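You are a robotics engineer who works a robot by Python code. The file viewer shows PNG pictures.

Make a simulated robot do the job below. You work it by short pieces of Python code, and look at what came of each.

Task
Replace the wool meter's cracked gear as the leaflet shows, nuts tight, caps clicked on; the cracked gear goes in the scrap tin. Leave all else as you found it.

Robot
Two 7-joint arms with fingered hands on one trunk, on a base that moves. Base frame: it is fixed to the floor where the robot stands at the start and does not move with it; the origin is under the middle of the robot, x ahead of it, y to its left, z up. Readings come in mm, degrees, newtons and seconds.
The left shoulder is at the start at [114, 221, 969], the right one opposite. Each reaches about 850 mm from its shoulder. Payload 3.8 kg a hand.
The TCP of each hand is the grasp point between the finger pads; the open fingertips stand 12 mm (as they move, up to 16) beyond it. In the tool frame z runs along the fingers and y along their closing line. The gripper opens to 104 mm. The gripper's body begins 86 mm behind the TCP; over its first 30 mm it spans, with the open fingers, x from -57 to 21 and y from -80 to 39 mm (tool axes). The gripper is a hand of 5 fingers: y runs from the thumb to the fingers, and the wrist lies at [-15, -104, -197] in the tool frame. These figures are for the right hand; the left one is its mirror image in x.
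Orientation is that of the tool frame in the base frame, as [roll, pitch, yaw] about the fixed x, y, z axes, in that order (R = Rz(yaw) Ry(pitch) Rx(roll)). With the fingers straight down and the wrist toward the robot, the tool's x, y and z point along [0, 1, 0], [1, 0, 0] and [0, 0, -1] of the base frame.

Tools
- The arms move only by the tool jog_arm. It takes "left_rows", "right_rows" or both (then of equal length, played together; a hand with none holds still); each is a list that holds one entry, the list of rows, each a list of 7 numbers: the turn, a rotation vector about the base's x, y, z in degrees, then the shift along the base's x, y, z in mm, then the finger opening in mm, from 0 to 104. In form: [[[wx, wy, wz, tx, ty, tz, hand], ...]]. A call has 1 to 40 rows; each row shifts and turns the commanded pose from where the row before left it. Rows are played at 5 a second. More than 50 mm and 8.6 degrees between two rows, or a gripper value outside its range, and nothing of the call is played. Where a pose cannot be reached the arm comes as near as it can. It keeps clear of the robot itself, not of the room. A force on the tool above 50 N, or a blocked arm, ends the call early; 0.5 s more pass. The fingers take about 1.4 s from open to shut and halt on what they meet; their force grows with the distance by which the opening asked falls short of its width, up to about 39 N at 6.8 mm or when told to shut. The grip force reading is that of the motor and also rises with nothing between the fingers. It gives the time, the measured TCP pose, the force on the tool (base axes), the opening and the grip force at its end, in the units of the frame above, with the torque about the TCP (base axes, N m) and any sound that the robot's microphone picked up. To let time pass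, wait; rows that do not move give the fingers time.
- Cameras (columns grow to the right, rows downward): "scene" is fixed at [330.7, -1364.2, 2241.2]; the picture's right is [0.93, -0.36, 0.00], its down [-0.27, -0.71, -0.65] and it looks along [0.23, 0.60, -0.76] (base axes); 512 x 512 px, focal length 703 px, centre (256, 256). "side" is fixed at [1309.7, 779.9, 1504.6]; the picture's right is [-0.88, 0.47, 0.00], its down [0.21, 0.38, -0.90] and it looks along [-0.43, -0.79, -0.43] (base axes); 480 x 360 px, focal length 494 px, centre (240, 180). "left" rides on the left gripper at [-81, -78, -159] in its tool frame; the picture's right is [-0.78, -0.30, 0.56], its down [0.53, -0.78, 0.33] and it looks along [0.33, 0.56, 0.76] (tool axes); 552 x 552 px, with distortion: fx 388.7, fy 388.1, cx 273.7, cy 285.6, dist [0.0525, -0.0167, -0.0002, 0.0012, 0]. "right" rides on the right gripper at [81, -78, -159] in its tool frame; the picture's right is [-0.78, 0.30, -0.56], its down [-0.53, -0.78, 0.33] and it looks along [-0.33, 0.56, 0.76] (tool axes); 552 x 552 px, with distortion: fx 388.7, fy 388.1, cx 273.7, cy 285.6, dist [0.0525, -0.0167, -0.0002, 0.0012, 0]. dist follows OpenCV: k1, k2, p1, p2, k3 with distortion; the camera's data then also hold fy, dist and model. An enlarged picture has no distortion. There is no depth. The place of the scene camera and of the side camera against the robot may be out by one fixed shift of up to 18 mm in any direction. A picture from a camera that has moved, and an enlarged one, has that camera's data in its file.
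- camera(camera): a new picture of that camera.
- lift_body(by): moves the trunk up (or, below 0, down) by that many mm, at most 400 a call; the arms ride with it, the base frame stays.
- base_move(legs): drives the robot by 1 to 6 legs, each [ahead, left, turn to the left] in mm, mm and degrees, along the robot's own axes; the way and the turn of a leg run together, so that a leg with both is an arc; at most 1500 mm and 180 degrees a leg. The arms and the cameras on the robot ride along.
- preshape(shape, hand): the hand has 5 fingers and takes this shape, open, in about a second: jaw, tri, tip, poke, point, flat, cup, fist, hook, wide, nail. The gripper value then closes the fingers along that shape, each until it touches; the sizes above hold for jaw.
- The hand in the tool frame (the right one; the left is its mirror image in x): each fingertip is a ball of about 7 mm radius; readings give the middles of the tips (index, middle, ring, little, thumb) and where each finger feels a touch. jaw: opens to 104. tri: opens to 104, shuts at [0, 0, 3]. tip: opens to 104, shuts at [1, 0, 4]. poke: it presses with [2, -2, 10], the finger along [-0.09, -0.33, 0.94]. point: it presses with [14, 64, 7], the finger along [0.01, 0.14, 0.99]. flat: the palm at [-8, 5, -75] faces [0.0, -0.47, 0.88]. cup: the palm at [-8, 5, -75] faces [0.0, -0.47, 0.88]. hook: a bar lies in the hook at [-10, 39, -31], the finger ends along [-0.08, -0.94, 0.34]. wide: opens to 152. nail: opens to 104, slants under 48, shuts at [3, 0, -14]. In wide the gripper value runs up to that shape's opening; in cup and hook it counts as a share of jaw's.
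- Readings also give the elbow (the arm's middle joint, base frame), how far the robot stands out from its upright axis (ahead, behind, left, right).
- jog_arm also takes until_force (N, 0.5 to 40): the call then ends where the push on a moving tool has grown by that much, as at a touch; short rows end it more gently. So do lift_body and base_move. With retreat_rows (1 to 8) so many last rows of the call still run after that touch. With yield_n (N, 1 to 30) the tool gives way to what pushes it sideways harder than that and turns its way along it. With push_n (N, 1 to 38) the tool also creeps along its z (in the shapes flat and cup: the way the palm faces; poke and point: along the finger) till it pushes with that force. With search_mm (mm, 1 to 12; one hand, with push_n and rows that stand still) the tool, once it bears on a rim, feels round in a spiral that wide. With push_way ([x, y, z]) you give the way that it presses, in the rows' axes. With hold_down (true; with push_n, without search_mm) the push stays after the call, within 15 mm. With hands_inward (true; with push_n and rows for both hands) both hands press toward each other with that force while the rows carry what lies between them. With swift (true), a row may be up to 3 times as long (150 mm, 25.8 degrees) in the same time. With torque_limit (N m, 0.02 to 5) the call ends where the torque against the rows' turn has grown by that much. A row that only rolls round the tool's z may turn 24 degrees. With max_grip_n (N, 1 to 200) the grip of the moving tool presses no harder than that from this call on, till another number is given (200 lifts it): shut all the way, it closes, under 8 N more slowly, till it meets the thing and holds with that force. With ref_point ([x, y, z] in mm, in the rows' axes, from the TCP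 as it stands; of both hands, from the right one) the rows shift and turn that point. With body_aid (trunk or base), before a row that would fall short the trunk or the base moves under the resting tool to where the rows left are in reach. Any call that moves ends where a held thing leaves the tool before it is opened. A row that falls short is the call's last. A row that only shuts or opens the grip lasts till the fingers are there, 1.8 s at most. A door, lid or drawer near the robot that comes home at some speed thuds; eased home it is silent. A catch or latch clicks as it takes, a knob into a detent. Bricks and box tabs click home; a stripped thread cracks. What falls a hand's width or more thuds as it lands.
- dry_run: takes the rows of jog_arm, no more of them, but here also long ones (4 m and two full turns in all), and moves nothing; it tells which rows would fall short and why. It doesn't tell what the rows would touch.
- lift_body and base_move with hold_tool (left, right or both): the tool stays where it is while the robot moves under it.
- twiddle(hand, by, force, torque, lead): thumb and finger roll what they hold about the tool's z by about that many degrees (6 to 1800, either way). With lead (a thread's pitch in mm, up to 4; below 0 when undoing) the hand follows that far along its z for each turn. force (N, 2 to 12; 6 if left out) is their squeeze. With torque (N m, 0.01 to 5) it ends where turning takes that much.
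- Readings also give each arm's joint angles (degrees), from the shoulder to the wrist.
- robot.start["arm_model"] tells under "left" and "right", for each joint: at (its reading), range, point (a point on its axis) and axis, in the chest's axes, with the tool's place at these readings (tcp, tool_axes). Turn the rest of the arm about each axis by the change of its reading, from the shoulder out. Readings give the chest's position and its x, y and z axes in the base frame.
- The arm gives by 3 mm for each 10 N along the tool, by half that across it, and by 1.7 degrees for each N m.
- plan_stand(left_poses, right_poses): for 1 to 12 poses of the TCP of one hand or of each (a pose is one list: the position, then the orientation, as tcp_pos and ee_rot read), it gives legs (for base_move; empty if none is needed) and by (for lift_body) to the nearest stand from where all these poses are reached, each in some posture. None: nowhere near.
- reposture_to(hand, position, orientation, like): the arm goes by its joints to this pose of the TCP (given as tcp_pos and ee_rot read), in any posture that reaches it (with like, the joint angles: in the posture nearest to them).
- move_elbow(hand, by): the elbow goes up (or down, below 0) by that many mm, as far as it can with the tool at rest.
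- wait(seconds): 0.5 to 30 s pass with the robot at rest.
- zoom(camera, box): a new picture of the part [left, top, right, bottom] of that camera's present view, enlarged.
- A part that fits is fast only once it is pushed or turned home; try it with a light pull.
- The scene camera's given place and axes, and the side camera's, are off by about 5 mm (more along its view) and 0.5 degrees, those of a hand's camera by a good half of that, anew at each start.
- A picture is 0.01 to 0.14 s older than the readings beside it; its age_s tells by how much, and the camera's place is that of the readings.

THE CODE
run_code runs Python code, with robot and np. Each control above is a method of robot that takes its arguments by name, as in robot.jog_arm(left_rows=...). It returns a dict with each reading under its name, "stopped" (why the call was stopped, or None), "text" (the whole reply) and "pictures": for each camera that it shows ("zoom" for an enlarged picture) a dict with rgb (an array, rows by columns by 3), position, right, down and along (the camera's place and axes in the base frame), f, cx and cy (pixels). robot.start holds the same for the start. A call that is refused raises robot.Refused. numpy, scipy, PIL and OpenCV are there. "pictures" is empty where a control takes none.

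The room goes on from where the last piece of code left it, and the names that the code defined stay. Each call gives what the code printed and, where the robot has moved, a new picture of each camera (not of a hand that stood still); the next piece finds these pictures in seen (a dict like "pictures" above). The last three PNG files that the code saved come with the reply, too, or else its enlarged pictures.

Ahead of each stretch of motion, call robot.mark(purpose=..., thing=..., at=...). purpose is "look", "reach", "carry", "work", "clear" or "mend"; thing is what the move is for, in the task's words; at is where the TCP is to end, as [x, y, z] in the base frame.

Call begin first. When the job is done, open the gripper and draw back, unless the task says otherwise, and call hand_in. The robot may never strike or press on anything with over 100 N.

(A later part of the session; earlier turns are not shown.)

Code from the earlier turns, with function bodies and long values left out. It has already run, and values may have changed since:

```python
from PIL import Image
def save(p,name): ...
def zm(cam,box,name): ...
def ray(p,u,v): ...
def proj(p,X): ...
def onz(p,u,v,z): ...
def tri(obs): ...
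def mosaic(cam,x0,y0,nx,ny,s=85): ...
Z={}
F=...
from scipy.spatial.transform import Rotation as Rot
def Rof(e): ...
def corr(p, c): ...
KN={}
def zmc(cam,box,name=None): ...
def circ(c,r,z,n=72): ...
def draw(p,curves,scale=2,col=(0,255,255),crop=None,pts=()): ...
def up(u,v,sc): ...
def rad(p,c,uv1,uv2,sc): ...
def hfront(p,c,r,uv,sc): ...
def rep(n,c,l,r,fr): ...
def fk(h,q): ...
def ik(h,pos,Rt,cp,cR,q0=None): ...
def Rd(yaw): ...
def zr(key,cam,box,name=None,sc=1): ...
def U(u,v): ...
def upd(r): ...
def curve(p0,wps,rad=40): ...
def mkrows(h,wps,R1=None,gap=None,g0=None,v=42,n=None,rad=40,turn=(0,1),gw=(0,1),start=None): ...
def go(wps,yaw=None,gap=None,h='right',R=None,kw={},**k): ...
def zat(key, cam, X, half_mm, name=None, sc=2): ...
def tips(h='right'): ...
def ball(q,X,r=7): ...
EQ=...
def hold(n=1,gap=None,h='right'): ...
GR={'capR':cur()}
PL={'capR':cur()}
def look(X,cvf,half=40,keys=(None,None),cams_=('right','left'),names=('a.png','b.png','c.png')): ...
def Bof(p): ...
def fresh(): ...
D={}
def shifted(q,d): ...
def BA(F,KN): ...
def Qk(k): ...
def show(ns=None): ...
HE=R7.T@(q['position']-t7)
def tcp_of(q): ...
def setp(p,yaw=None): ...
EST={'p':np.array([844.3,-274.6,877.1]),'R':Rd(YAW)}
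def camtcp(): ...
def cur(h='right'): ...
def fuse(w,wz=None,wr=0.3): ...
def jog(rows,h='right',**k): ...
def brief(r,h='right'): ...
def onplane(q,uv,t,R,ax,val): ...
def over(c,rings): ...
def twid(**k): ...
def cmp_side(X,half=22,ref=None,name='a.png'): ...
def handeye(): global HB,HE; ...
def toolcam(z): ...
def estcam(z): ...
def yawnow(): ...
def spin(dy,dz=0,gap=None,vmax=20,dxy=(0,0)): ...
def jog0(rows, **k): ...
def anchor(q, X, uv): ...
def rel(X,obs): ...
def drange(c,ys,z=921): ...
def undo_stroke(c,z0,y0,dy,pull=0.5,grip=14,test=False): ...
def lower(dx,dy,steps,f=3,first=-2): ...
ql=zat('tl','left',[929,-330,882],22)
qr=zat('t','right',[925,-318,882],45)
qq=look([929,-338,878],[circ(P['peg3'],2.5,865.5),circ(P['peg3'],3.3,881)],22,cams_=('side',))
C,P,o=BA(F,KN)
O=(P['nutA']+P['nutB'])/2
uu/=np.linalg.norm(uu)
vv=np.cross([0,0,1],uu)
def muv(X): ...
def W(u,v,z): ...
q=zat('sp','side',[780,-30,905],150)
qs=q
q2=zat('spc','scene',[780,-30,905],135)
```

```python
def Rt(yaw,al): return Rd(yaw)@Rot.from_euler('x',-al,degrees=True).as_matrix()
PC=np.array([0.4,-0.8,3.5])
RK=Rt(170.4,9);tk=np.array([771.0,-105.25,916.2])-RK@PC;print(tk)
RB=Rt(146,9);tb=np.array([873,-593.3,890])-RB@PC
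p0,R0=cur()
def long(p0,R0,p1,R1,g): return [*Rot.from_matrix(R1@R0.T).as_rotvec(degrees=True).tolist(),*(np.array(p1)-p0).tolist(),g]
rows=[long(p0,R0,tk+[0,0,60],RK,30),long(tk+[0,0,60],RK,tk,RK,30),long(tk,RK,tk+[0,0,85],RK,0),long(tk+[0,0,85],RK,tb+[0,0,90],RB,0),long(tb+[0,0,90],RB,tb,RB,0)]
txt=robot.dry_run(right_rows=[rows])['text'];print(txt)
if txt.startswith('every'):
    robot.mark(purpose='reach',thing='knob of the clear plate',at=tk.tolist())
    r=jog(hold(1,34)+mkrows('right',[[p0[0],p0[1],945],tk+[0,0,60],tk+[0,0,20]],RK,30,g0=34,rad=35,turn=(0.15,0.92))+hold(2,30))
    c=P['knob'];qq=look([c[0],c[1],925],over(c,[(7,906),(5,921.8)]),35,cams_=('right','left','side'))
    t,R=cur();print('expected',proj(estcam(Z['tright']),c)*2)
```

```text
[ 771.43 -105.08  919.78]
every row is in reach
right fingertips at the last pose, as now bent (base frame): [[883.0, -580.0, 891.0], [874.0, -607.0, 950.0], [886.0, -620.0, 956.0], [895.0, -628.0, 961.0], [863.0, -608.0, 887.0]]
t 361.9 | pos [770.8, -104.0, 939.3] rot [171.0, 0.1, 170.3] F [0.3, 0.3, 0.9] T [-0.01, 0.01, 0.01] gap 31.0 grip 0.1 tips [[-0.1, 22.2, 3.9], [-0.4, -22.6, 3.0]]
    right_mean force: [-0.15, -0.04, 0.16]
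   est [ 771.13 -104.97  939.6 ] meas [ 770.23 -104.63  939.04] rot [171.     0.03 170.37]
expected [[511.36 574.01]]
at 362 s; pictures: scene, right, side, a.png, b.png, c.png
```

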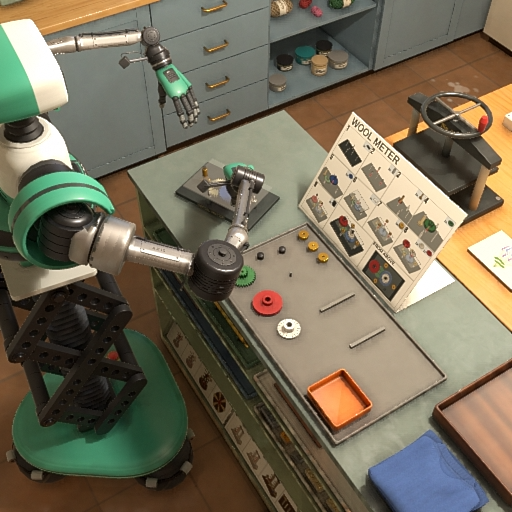

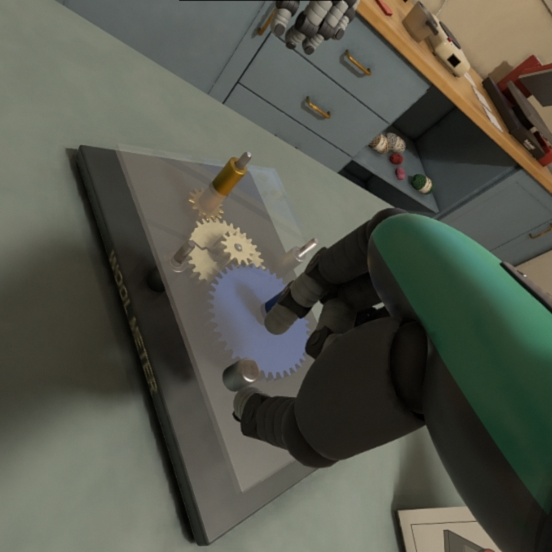

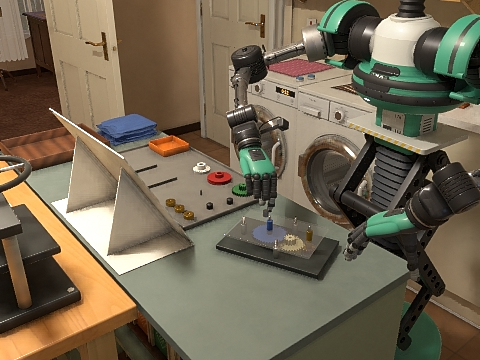

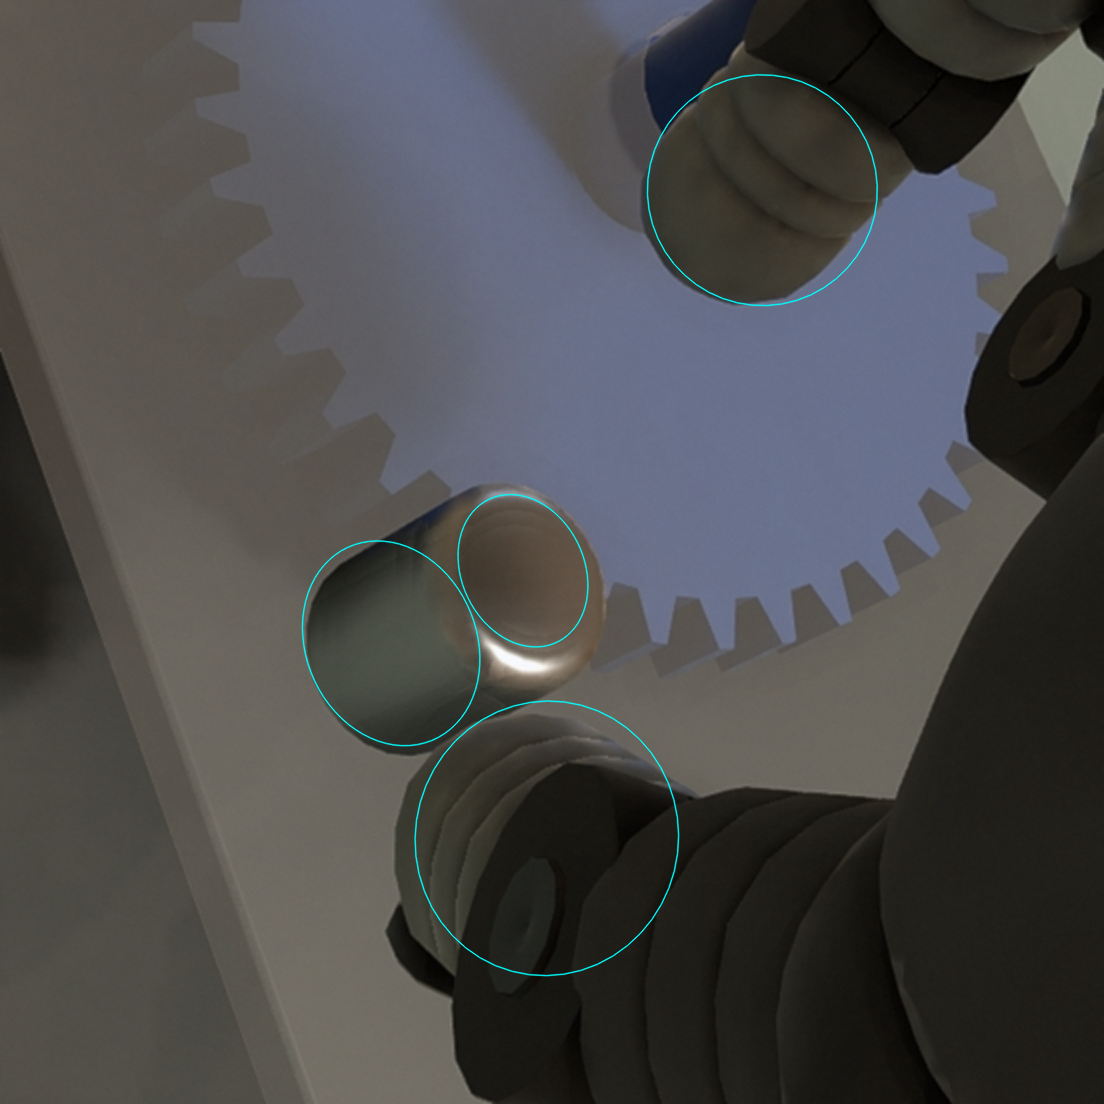

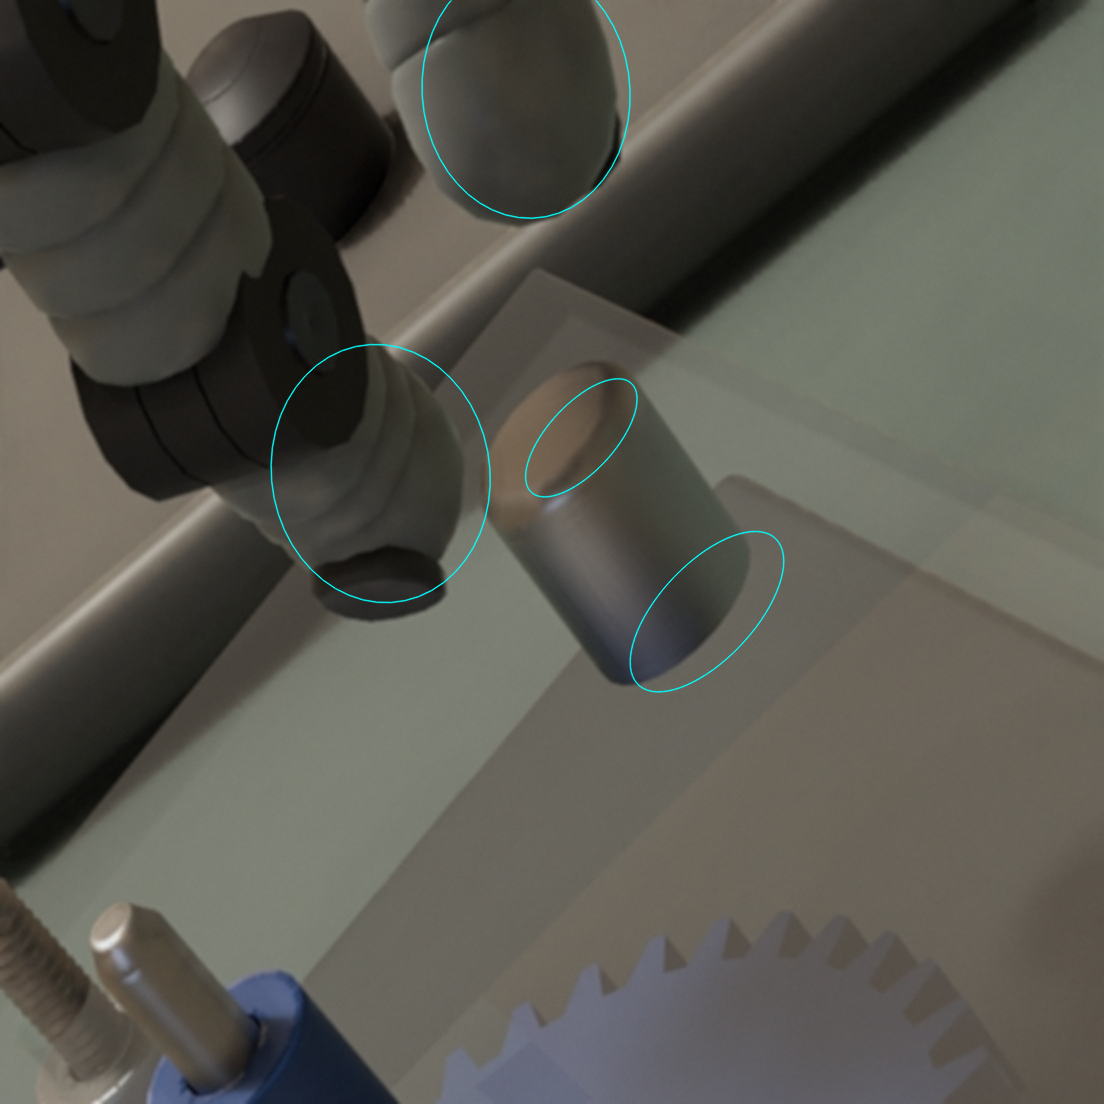

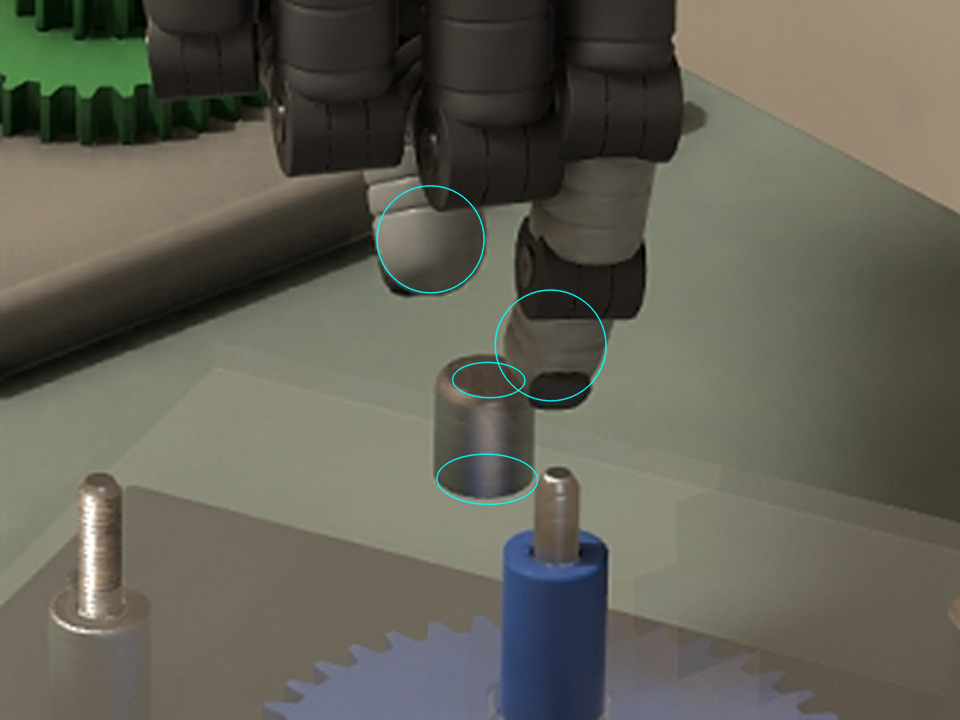

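```python
r=jog0(mkrows('right',[[771.9,-105.1,920.3]],RK,22,v=8)+hold(1,0),max_grip_n=24)
GR['plate']=cur()
robot.mark(purpose='carry',thing='clear plate',at=tb.tolist())
r=jog0([[0,0,0,0,0,z,0] for z in (1.5,2.5,3,3)]+hold(2,0),until_force=8)
def outline(z): return np.array([W(u,v,z) for u,v in[(-80,-67.5),(125.5,-67.5),(125.5,67.5),(-80,67.5),(-80,-67.5)]])
qs=zat('sp','side',[780,-30,912],150);Image.fromarray(draw(qs,[outline(916.5)],3)).save('a.png')
q=zat('t','right',[771,-105,925],35,'b.png')
```

```text
t 364.0 | pos [773.1, -105.6, 920.6] rot [171.0, 0.1, 170.3] F [-0.9, -1.6, 1.2] T [-0.03, 0.01, -0.01] gap 15.6 grip 24.3 tips [[1.3, 11.6, 2.8], [0.1, -10.2, 0.8]]
    right_touch: [[1.5, 8.3, 1.3], -, -, -, [0.6, -5.4, 1.8]]
t 365.3 | pos [772.3, -105.3, 929.1] rot [171.4, 0.1, 170.3] F [-1.4, -2.2, -1.4] T [-0.1, 0.0, 0.01] gap 14.7 grip 24.2 tips [[1.2, 11.2, 2.7], [0.1, -10.2, 0.8]]
    right_mean force: [-1.01, -1.88, -1.65]
    right_touch: [[1.1, 8.3, 2.9], -, -, -, [0.3, -5.9, 1.9]]
at 365 s; pictures: scene, right, side, a.png, b.png
```

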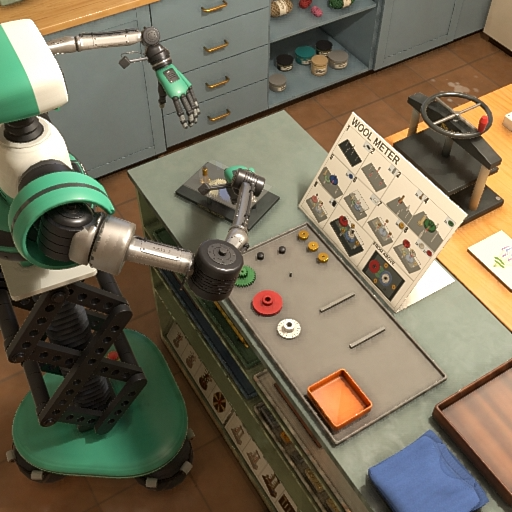

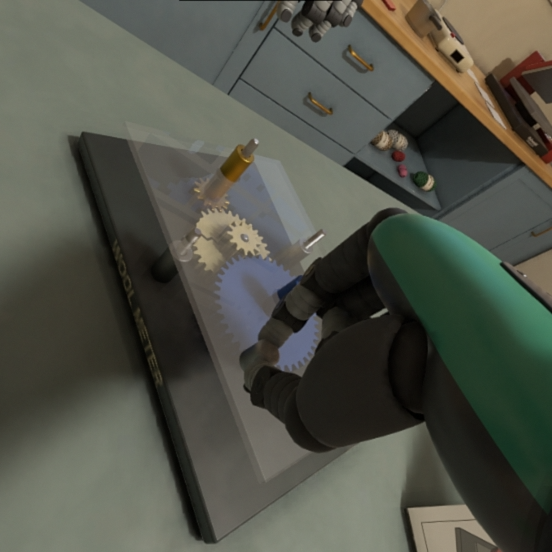

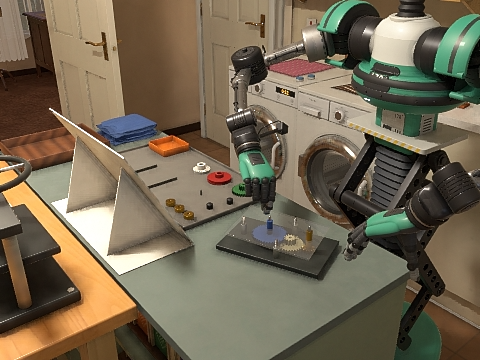

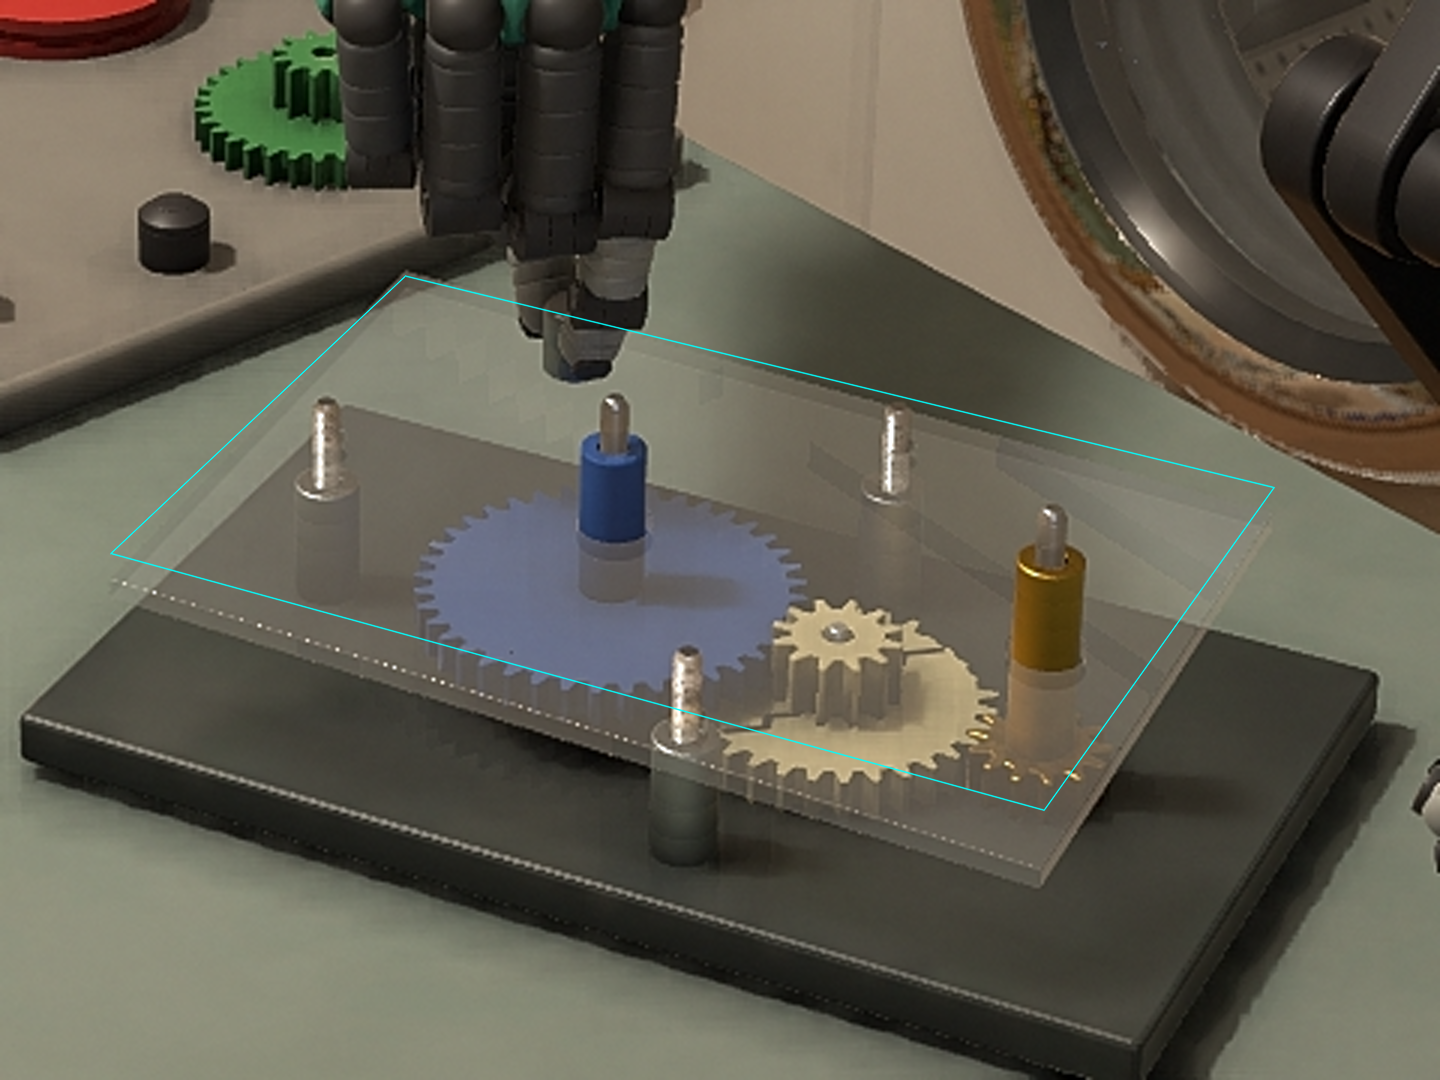

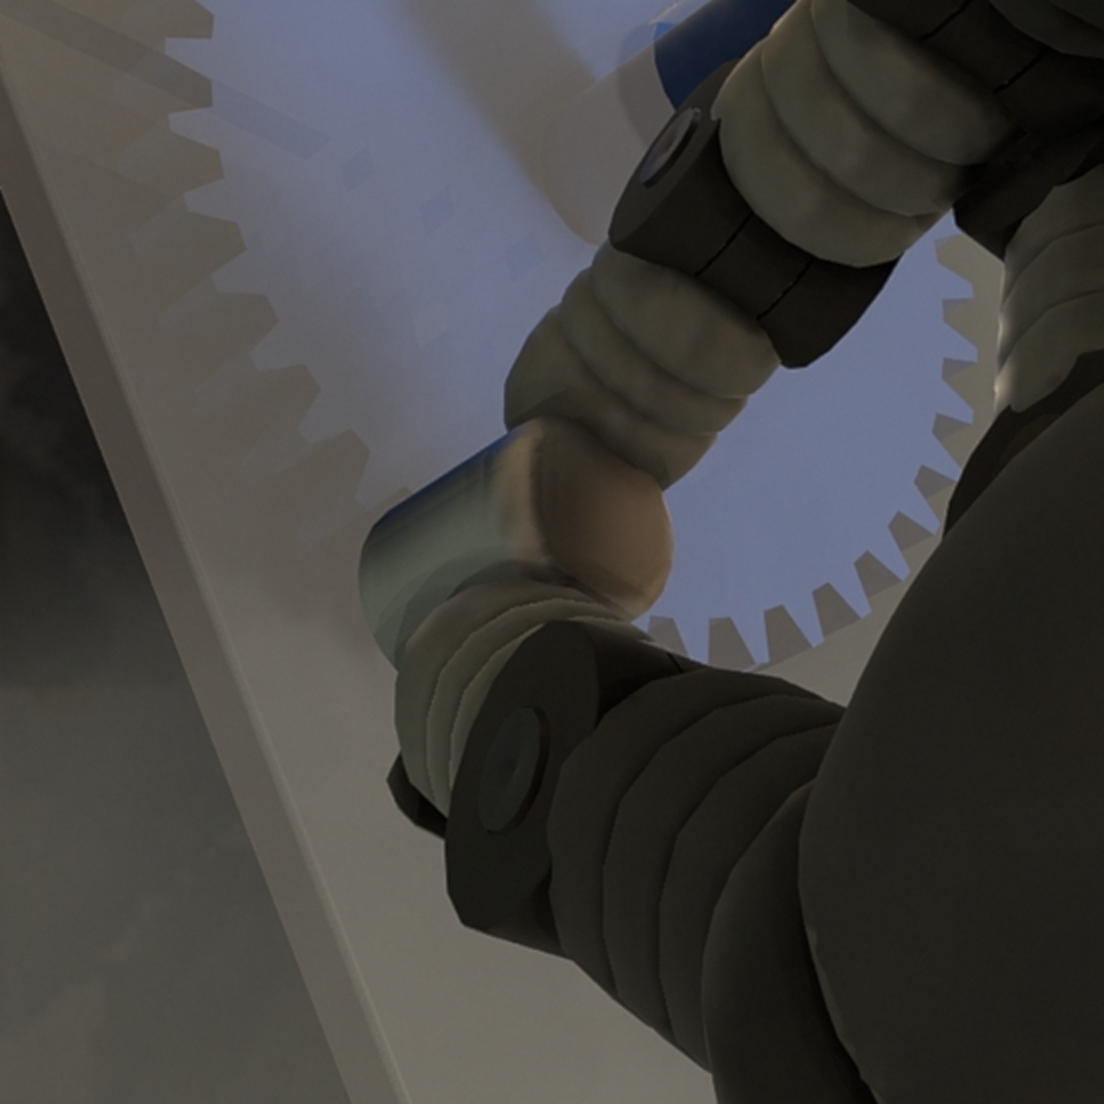

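```python
def about(X,w,shift,n,g=0):
    # rows that turn by w (deg, base axes) about the point X, which itself shifts
    p,R=cur();rows=[];prev=p;X=np.array(X,float);w=np.array(w,float);shift=np.array(shift,float)
    for i in range(1,n+1):
        f=i/n;q=X+shift*f+Rot.from_rotvec(w*f,degrees=True).apply(p-X);rows.append([*map(float,w/n),*map(float,q-prev),float(g)]);prev=q
    return rows
xk=RK[:,0]
r=jog0(about([771,-105.2,913],-4*xk,[-0.5,-1.0,5],4)+hold(3,0),until_force=8)
qs=zat('sp','side',[780,-30,912],150);Image.fromarray(draw(qs,[outline(920.5)],3)).save('a.png')
```

```text
t 366.9 | pos [771.8, -107.0, 933.8] rot [167.2, 0.1, 170.1] F [0.2, 1.0, -1.3] T [-0.11, -0.01, -0.03] gap 14.7 grip 23.9 tips [[1.6, 13.9, 3.1], [0.4, -8.4, 0.5]]
    right_mean force: [0.0, 0.35, -1.56]
    right_touch: [[2.4, 8.5, 1.6], -, -, -, [1.3, -4.3, 3.1]]
at 367 s; pictures: scene, right, side, a.png
```

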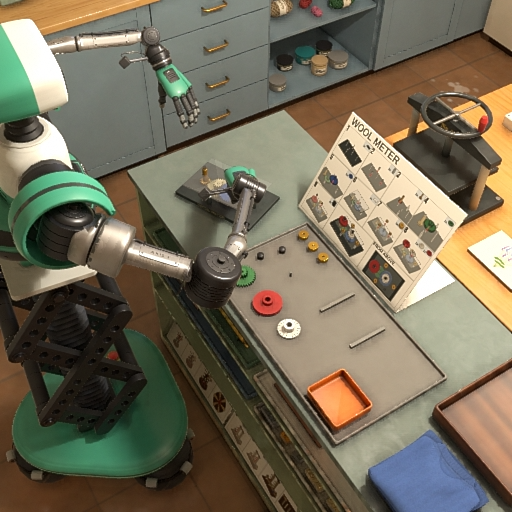

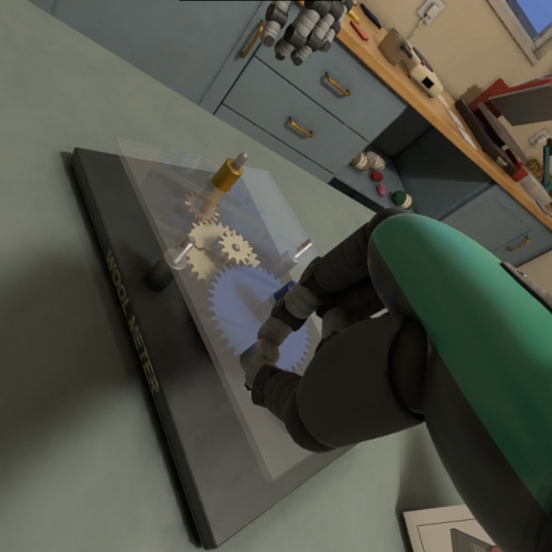

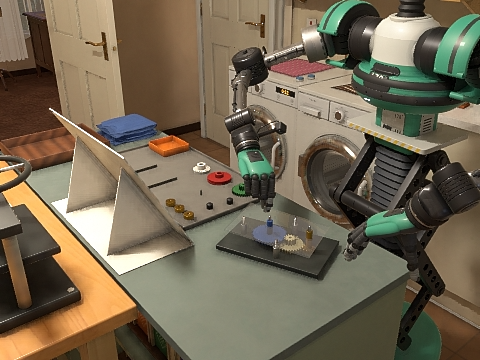

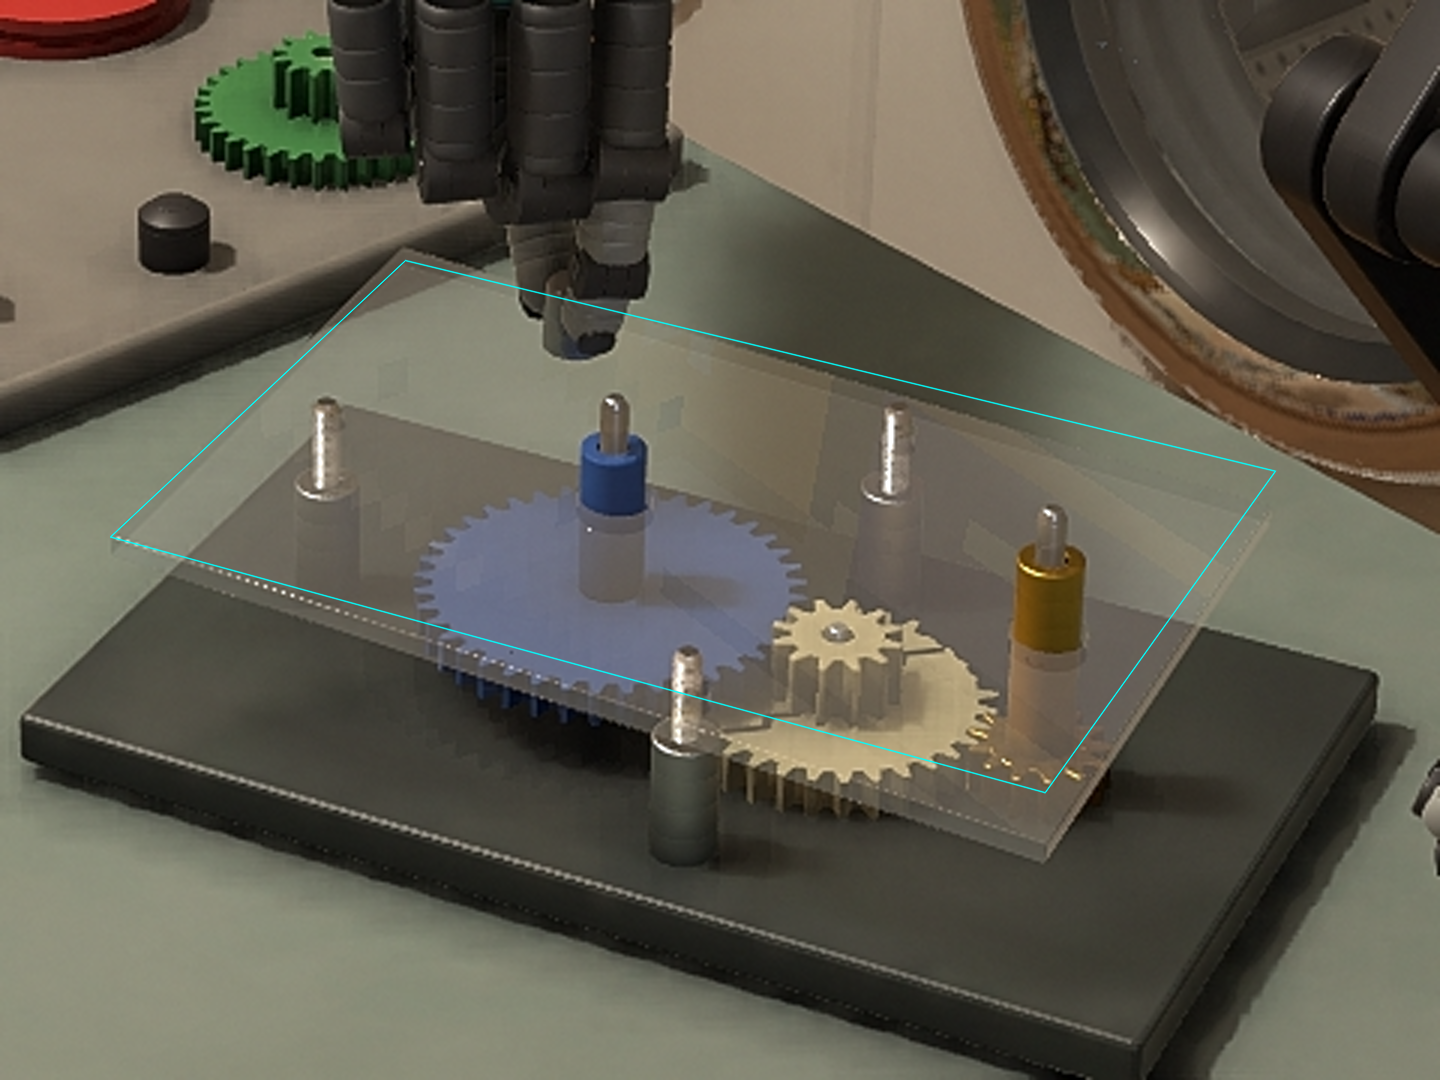

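```python
rows=about([770.5,-106.2,918],3.0*vv,[0,0,12],4)+[[0,0,0,0,0,z,0] for z in (4,5,5,5,5,5)]
r=jog0(rows,until_force=5)
qs=zat('sp','side',[780,-30,935],150);Image.fromarray(draw(qs,[outline(961.5)],3)).save('a.png')
q=zat('t','right',[771,-105,970],35,'b.png')
```

```text
t 369.3 | pos [771.2, -107.7, 976.9] rot [164.9, -2.0, 170.4] F [-1.3, -0.5, -1.6] T [-0.16, 0.02, -0.01] gap 15.2 grip 24.3 tips [[1.6, 13.9, 3.1], [1.3, -9.8, 0.0]]
    right_touch: [[1.0, 8.9, 1.9], -, -, -, [1.0, -5.5, 3.0]]
at 369 s; pictures: scene, right, side, a.png, b.png
```

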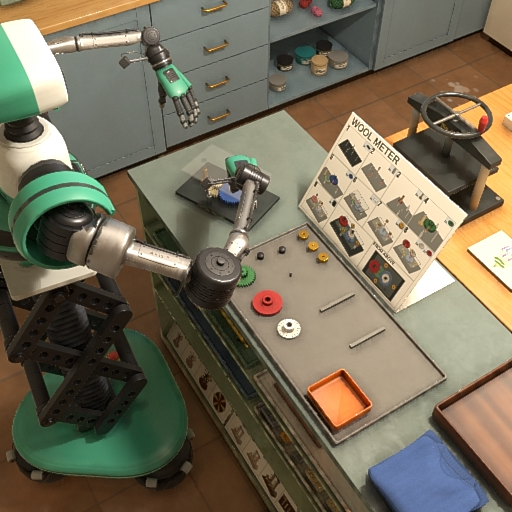

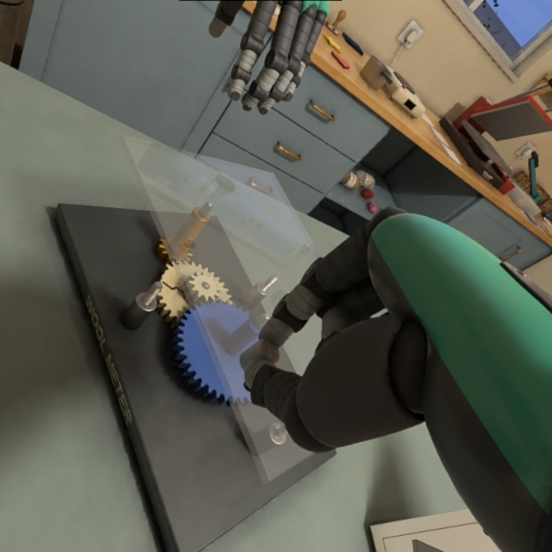

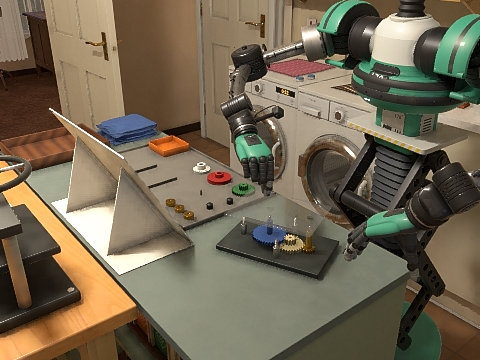

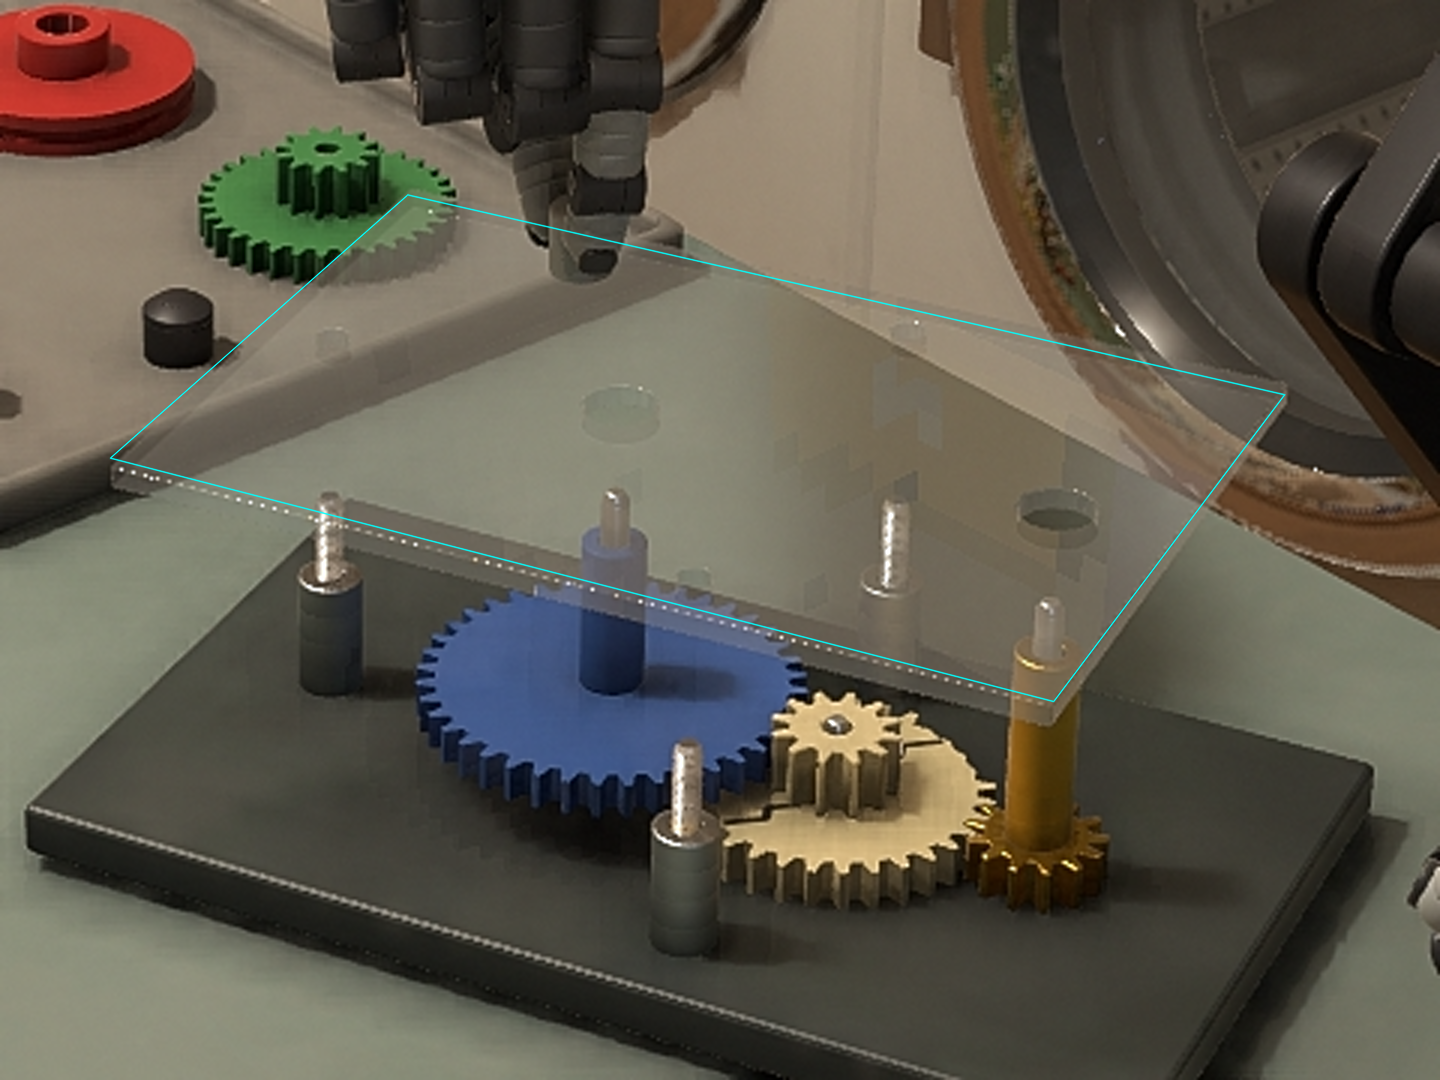

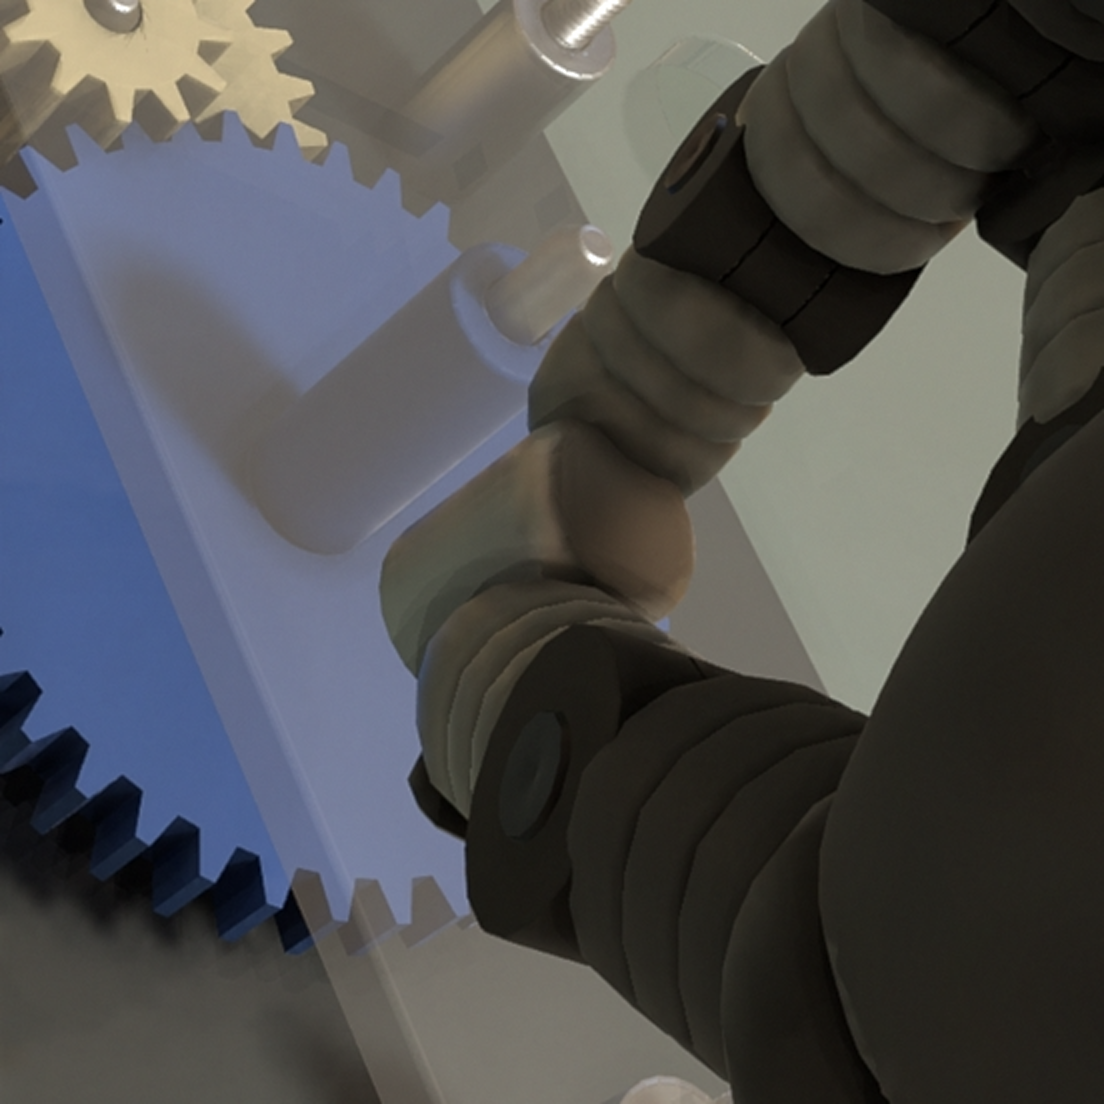

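```python
p0,R0=cur();HANG=(p0.copy(),R0.copy())
Rz=Rot.from_euler('z',-24.4,degrees=True).as_matrix();off=Rz@(p0-[770.5,-106.2,962])
tb=np.array([873,-593.3,880])+off;R1=Rz@R0;print(tb)
rows=mkrows('right',[p0+[0,-10,14],[tb[0],tb[1],965],tb+[0,0,12]],R1,v=26,rad=60,turn=(0.1,0.85))
print(len(rows),robot.dry_run(right_rows=[rows])['text'].split('\n')[0])
r=jog(rows+hold(1))
q=zat('t','scene',[900,-535,885],150,'a.png');q=zat('t','right',[900,-535,885],140,'b.png')
```

```text
[ 873.33 -595.47  894.18]
24 every row is in reach
t 374.5 | pos [873.9, -595.6, 906.0] rot [165.0, -1.9, 145.9] F [-0.1, -0.1, -2.5] T [-0.11, 0.06, 0.02] gap 14.4 grip 24.4 tips [[0.7, 12.3, 2.9], [0.3, -9.5, 0.3]]
    right_touch: [[1.1, 8.8, 2.1], -, -, -, [0.0, -6.0, 2.8]]
   est [ 873.44 -595.72  906.08] meas [ 873.77 -596.47  905.77] rot [164.87  -2.01 146.  ]
at 374 s; pictures: scene, right, side, a.png, b.png
```

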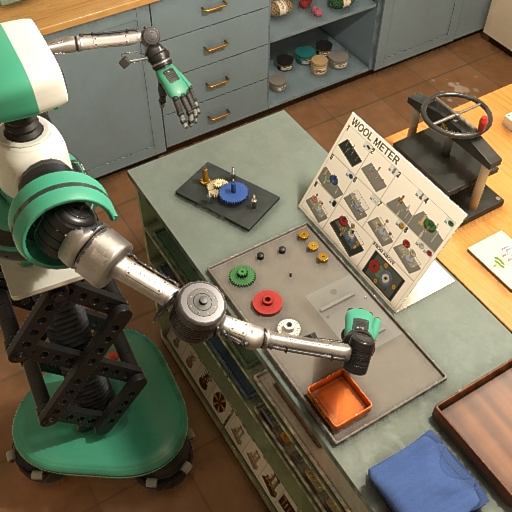

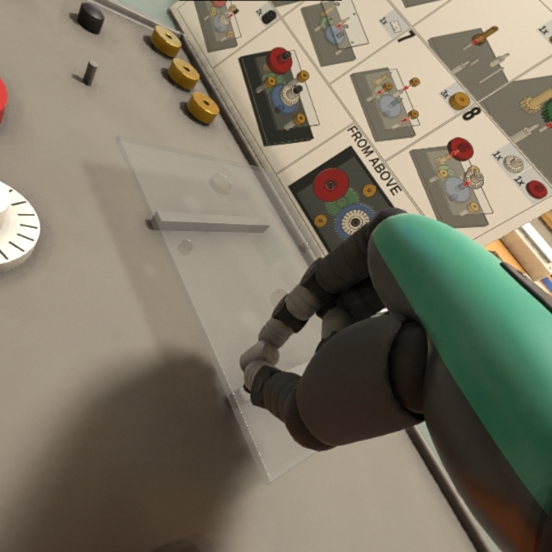

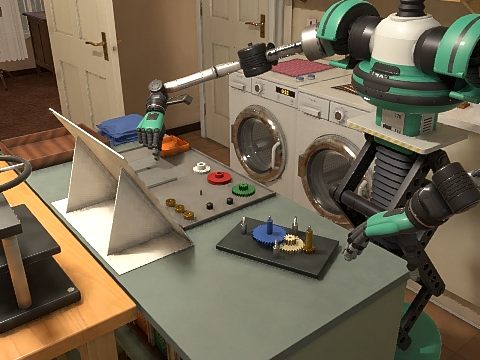

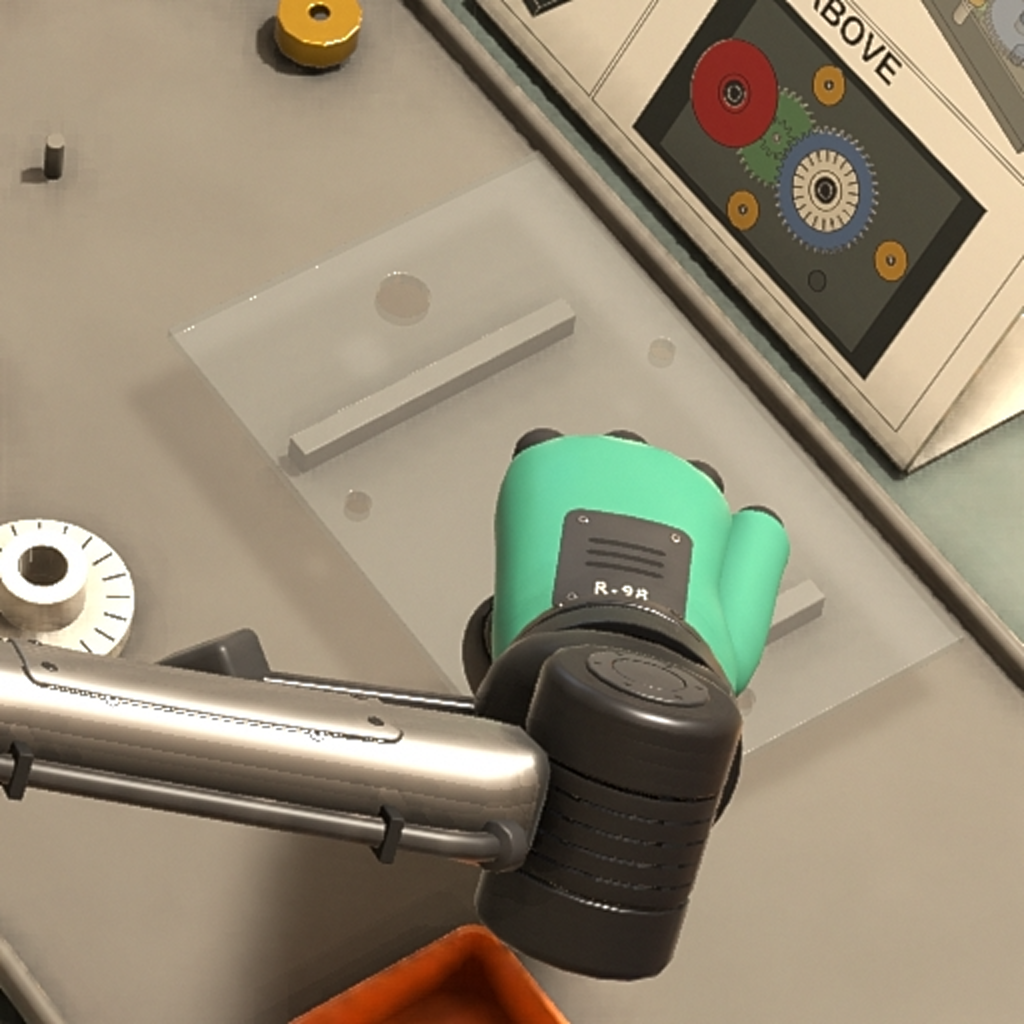

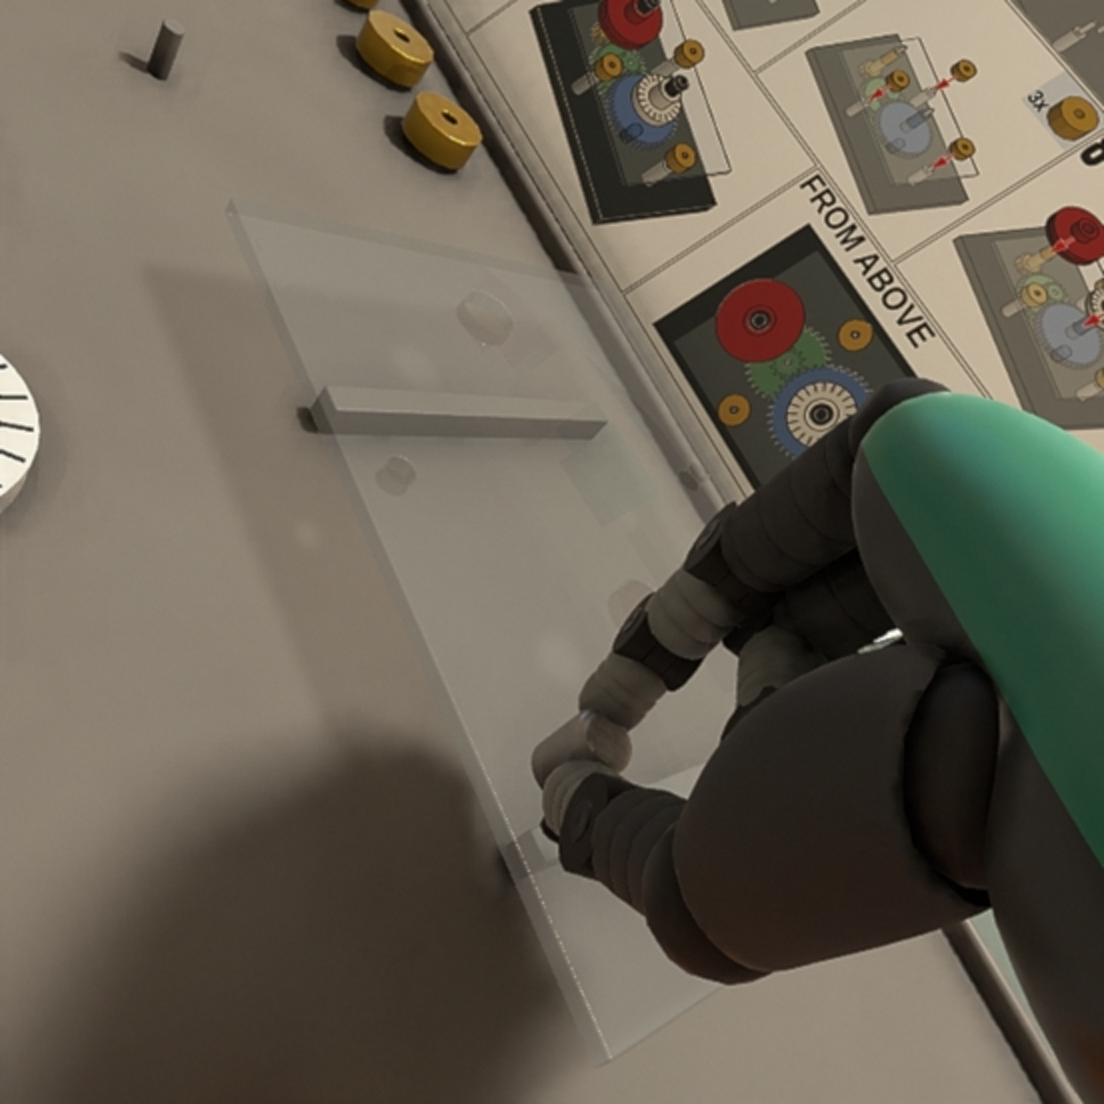

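```python
r=jog([[0,0,0,0,0,-2.5,0]]*3+[[0,0,0,0,0,-1.2,0]]*9,until_force=3)
PL['plate']=cur()
q=zat('t','side',[900,-535,885],130,'a.png');q=zat('t','right',[875,-590,885],50,'b.png')
```

```text
t 376.6 | pos [874.1, -596.8, 894.4] rot [165.1, -1.9, 145.9] F [-0.3, 0.0, -1.3] T [-0.11, 0.08, 0.05] gap 15.2 grip 24.3 tips [[0.7, 12.3, 2.9], [-1.1, -10.0, 0.9]]
    right_touch: [[1.0, 8.5, 2.0], -, -, -, [-1.3, -7.2, 3.3]]
    stopped in row 8 (right hand): the force on the tool changed by as much as was asked; the commanded pose now lies on the row's line, as far along as the tool got
   est [ 873.41 -595.92  894.3 ] meas [ 873.3 -596.5  894.3] rot [164.94  -1.98 145.97]
at 377 s; pictures: scene, right, side, a.png, b.png
```

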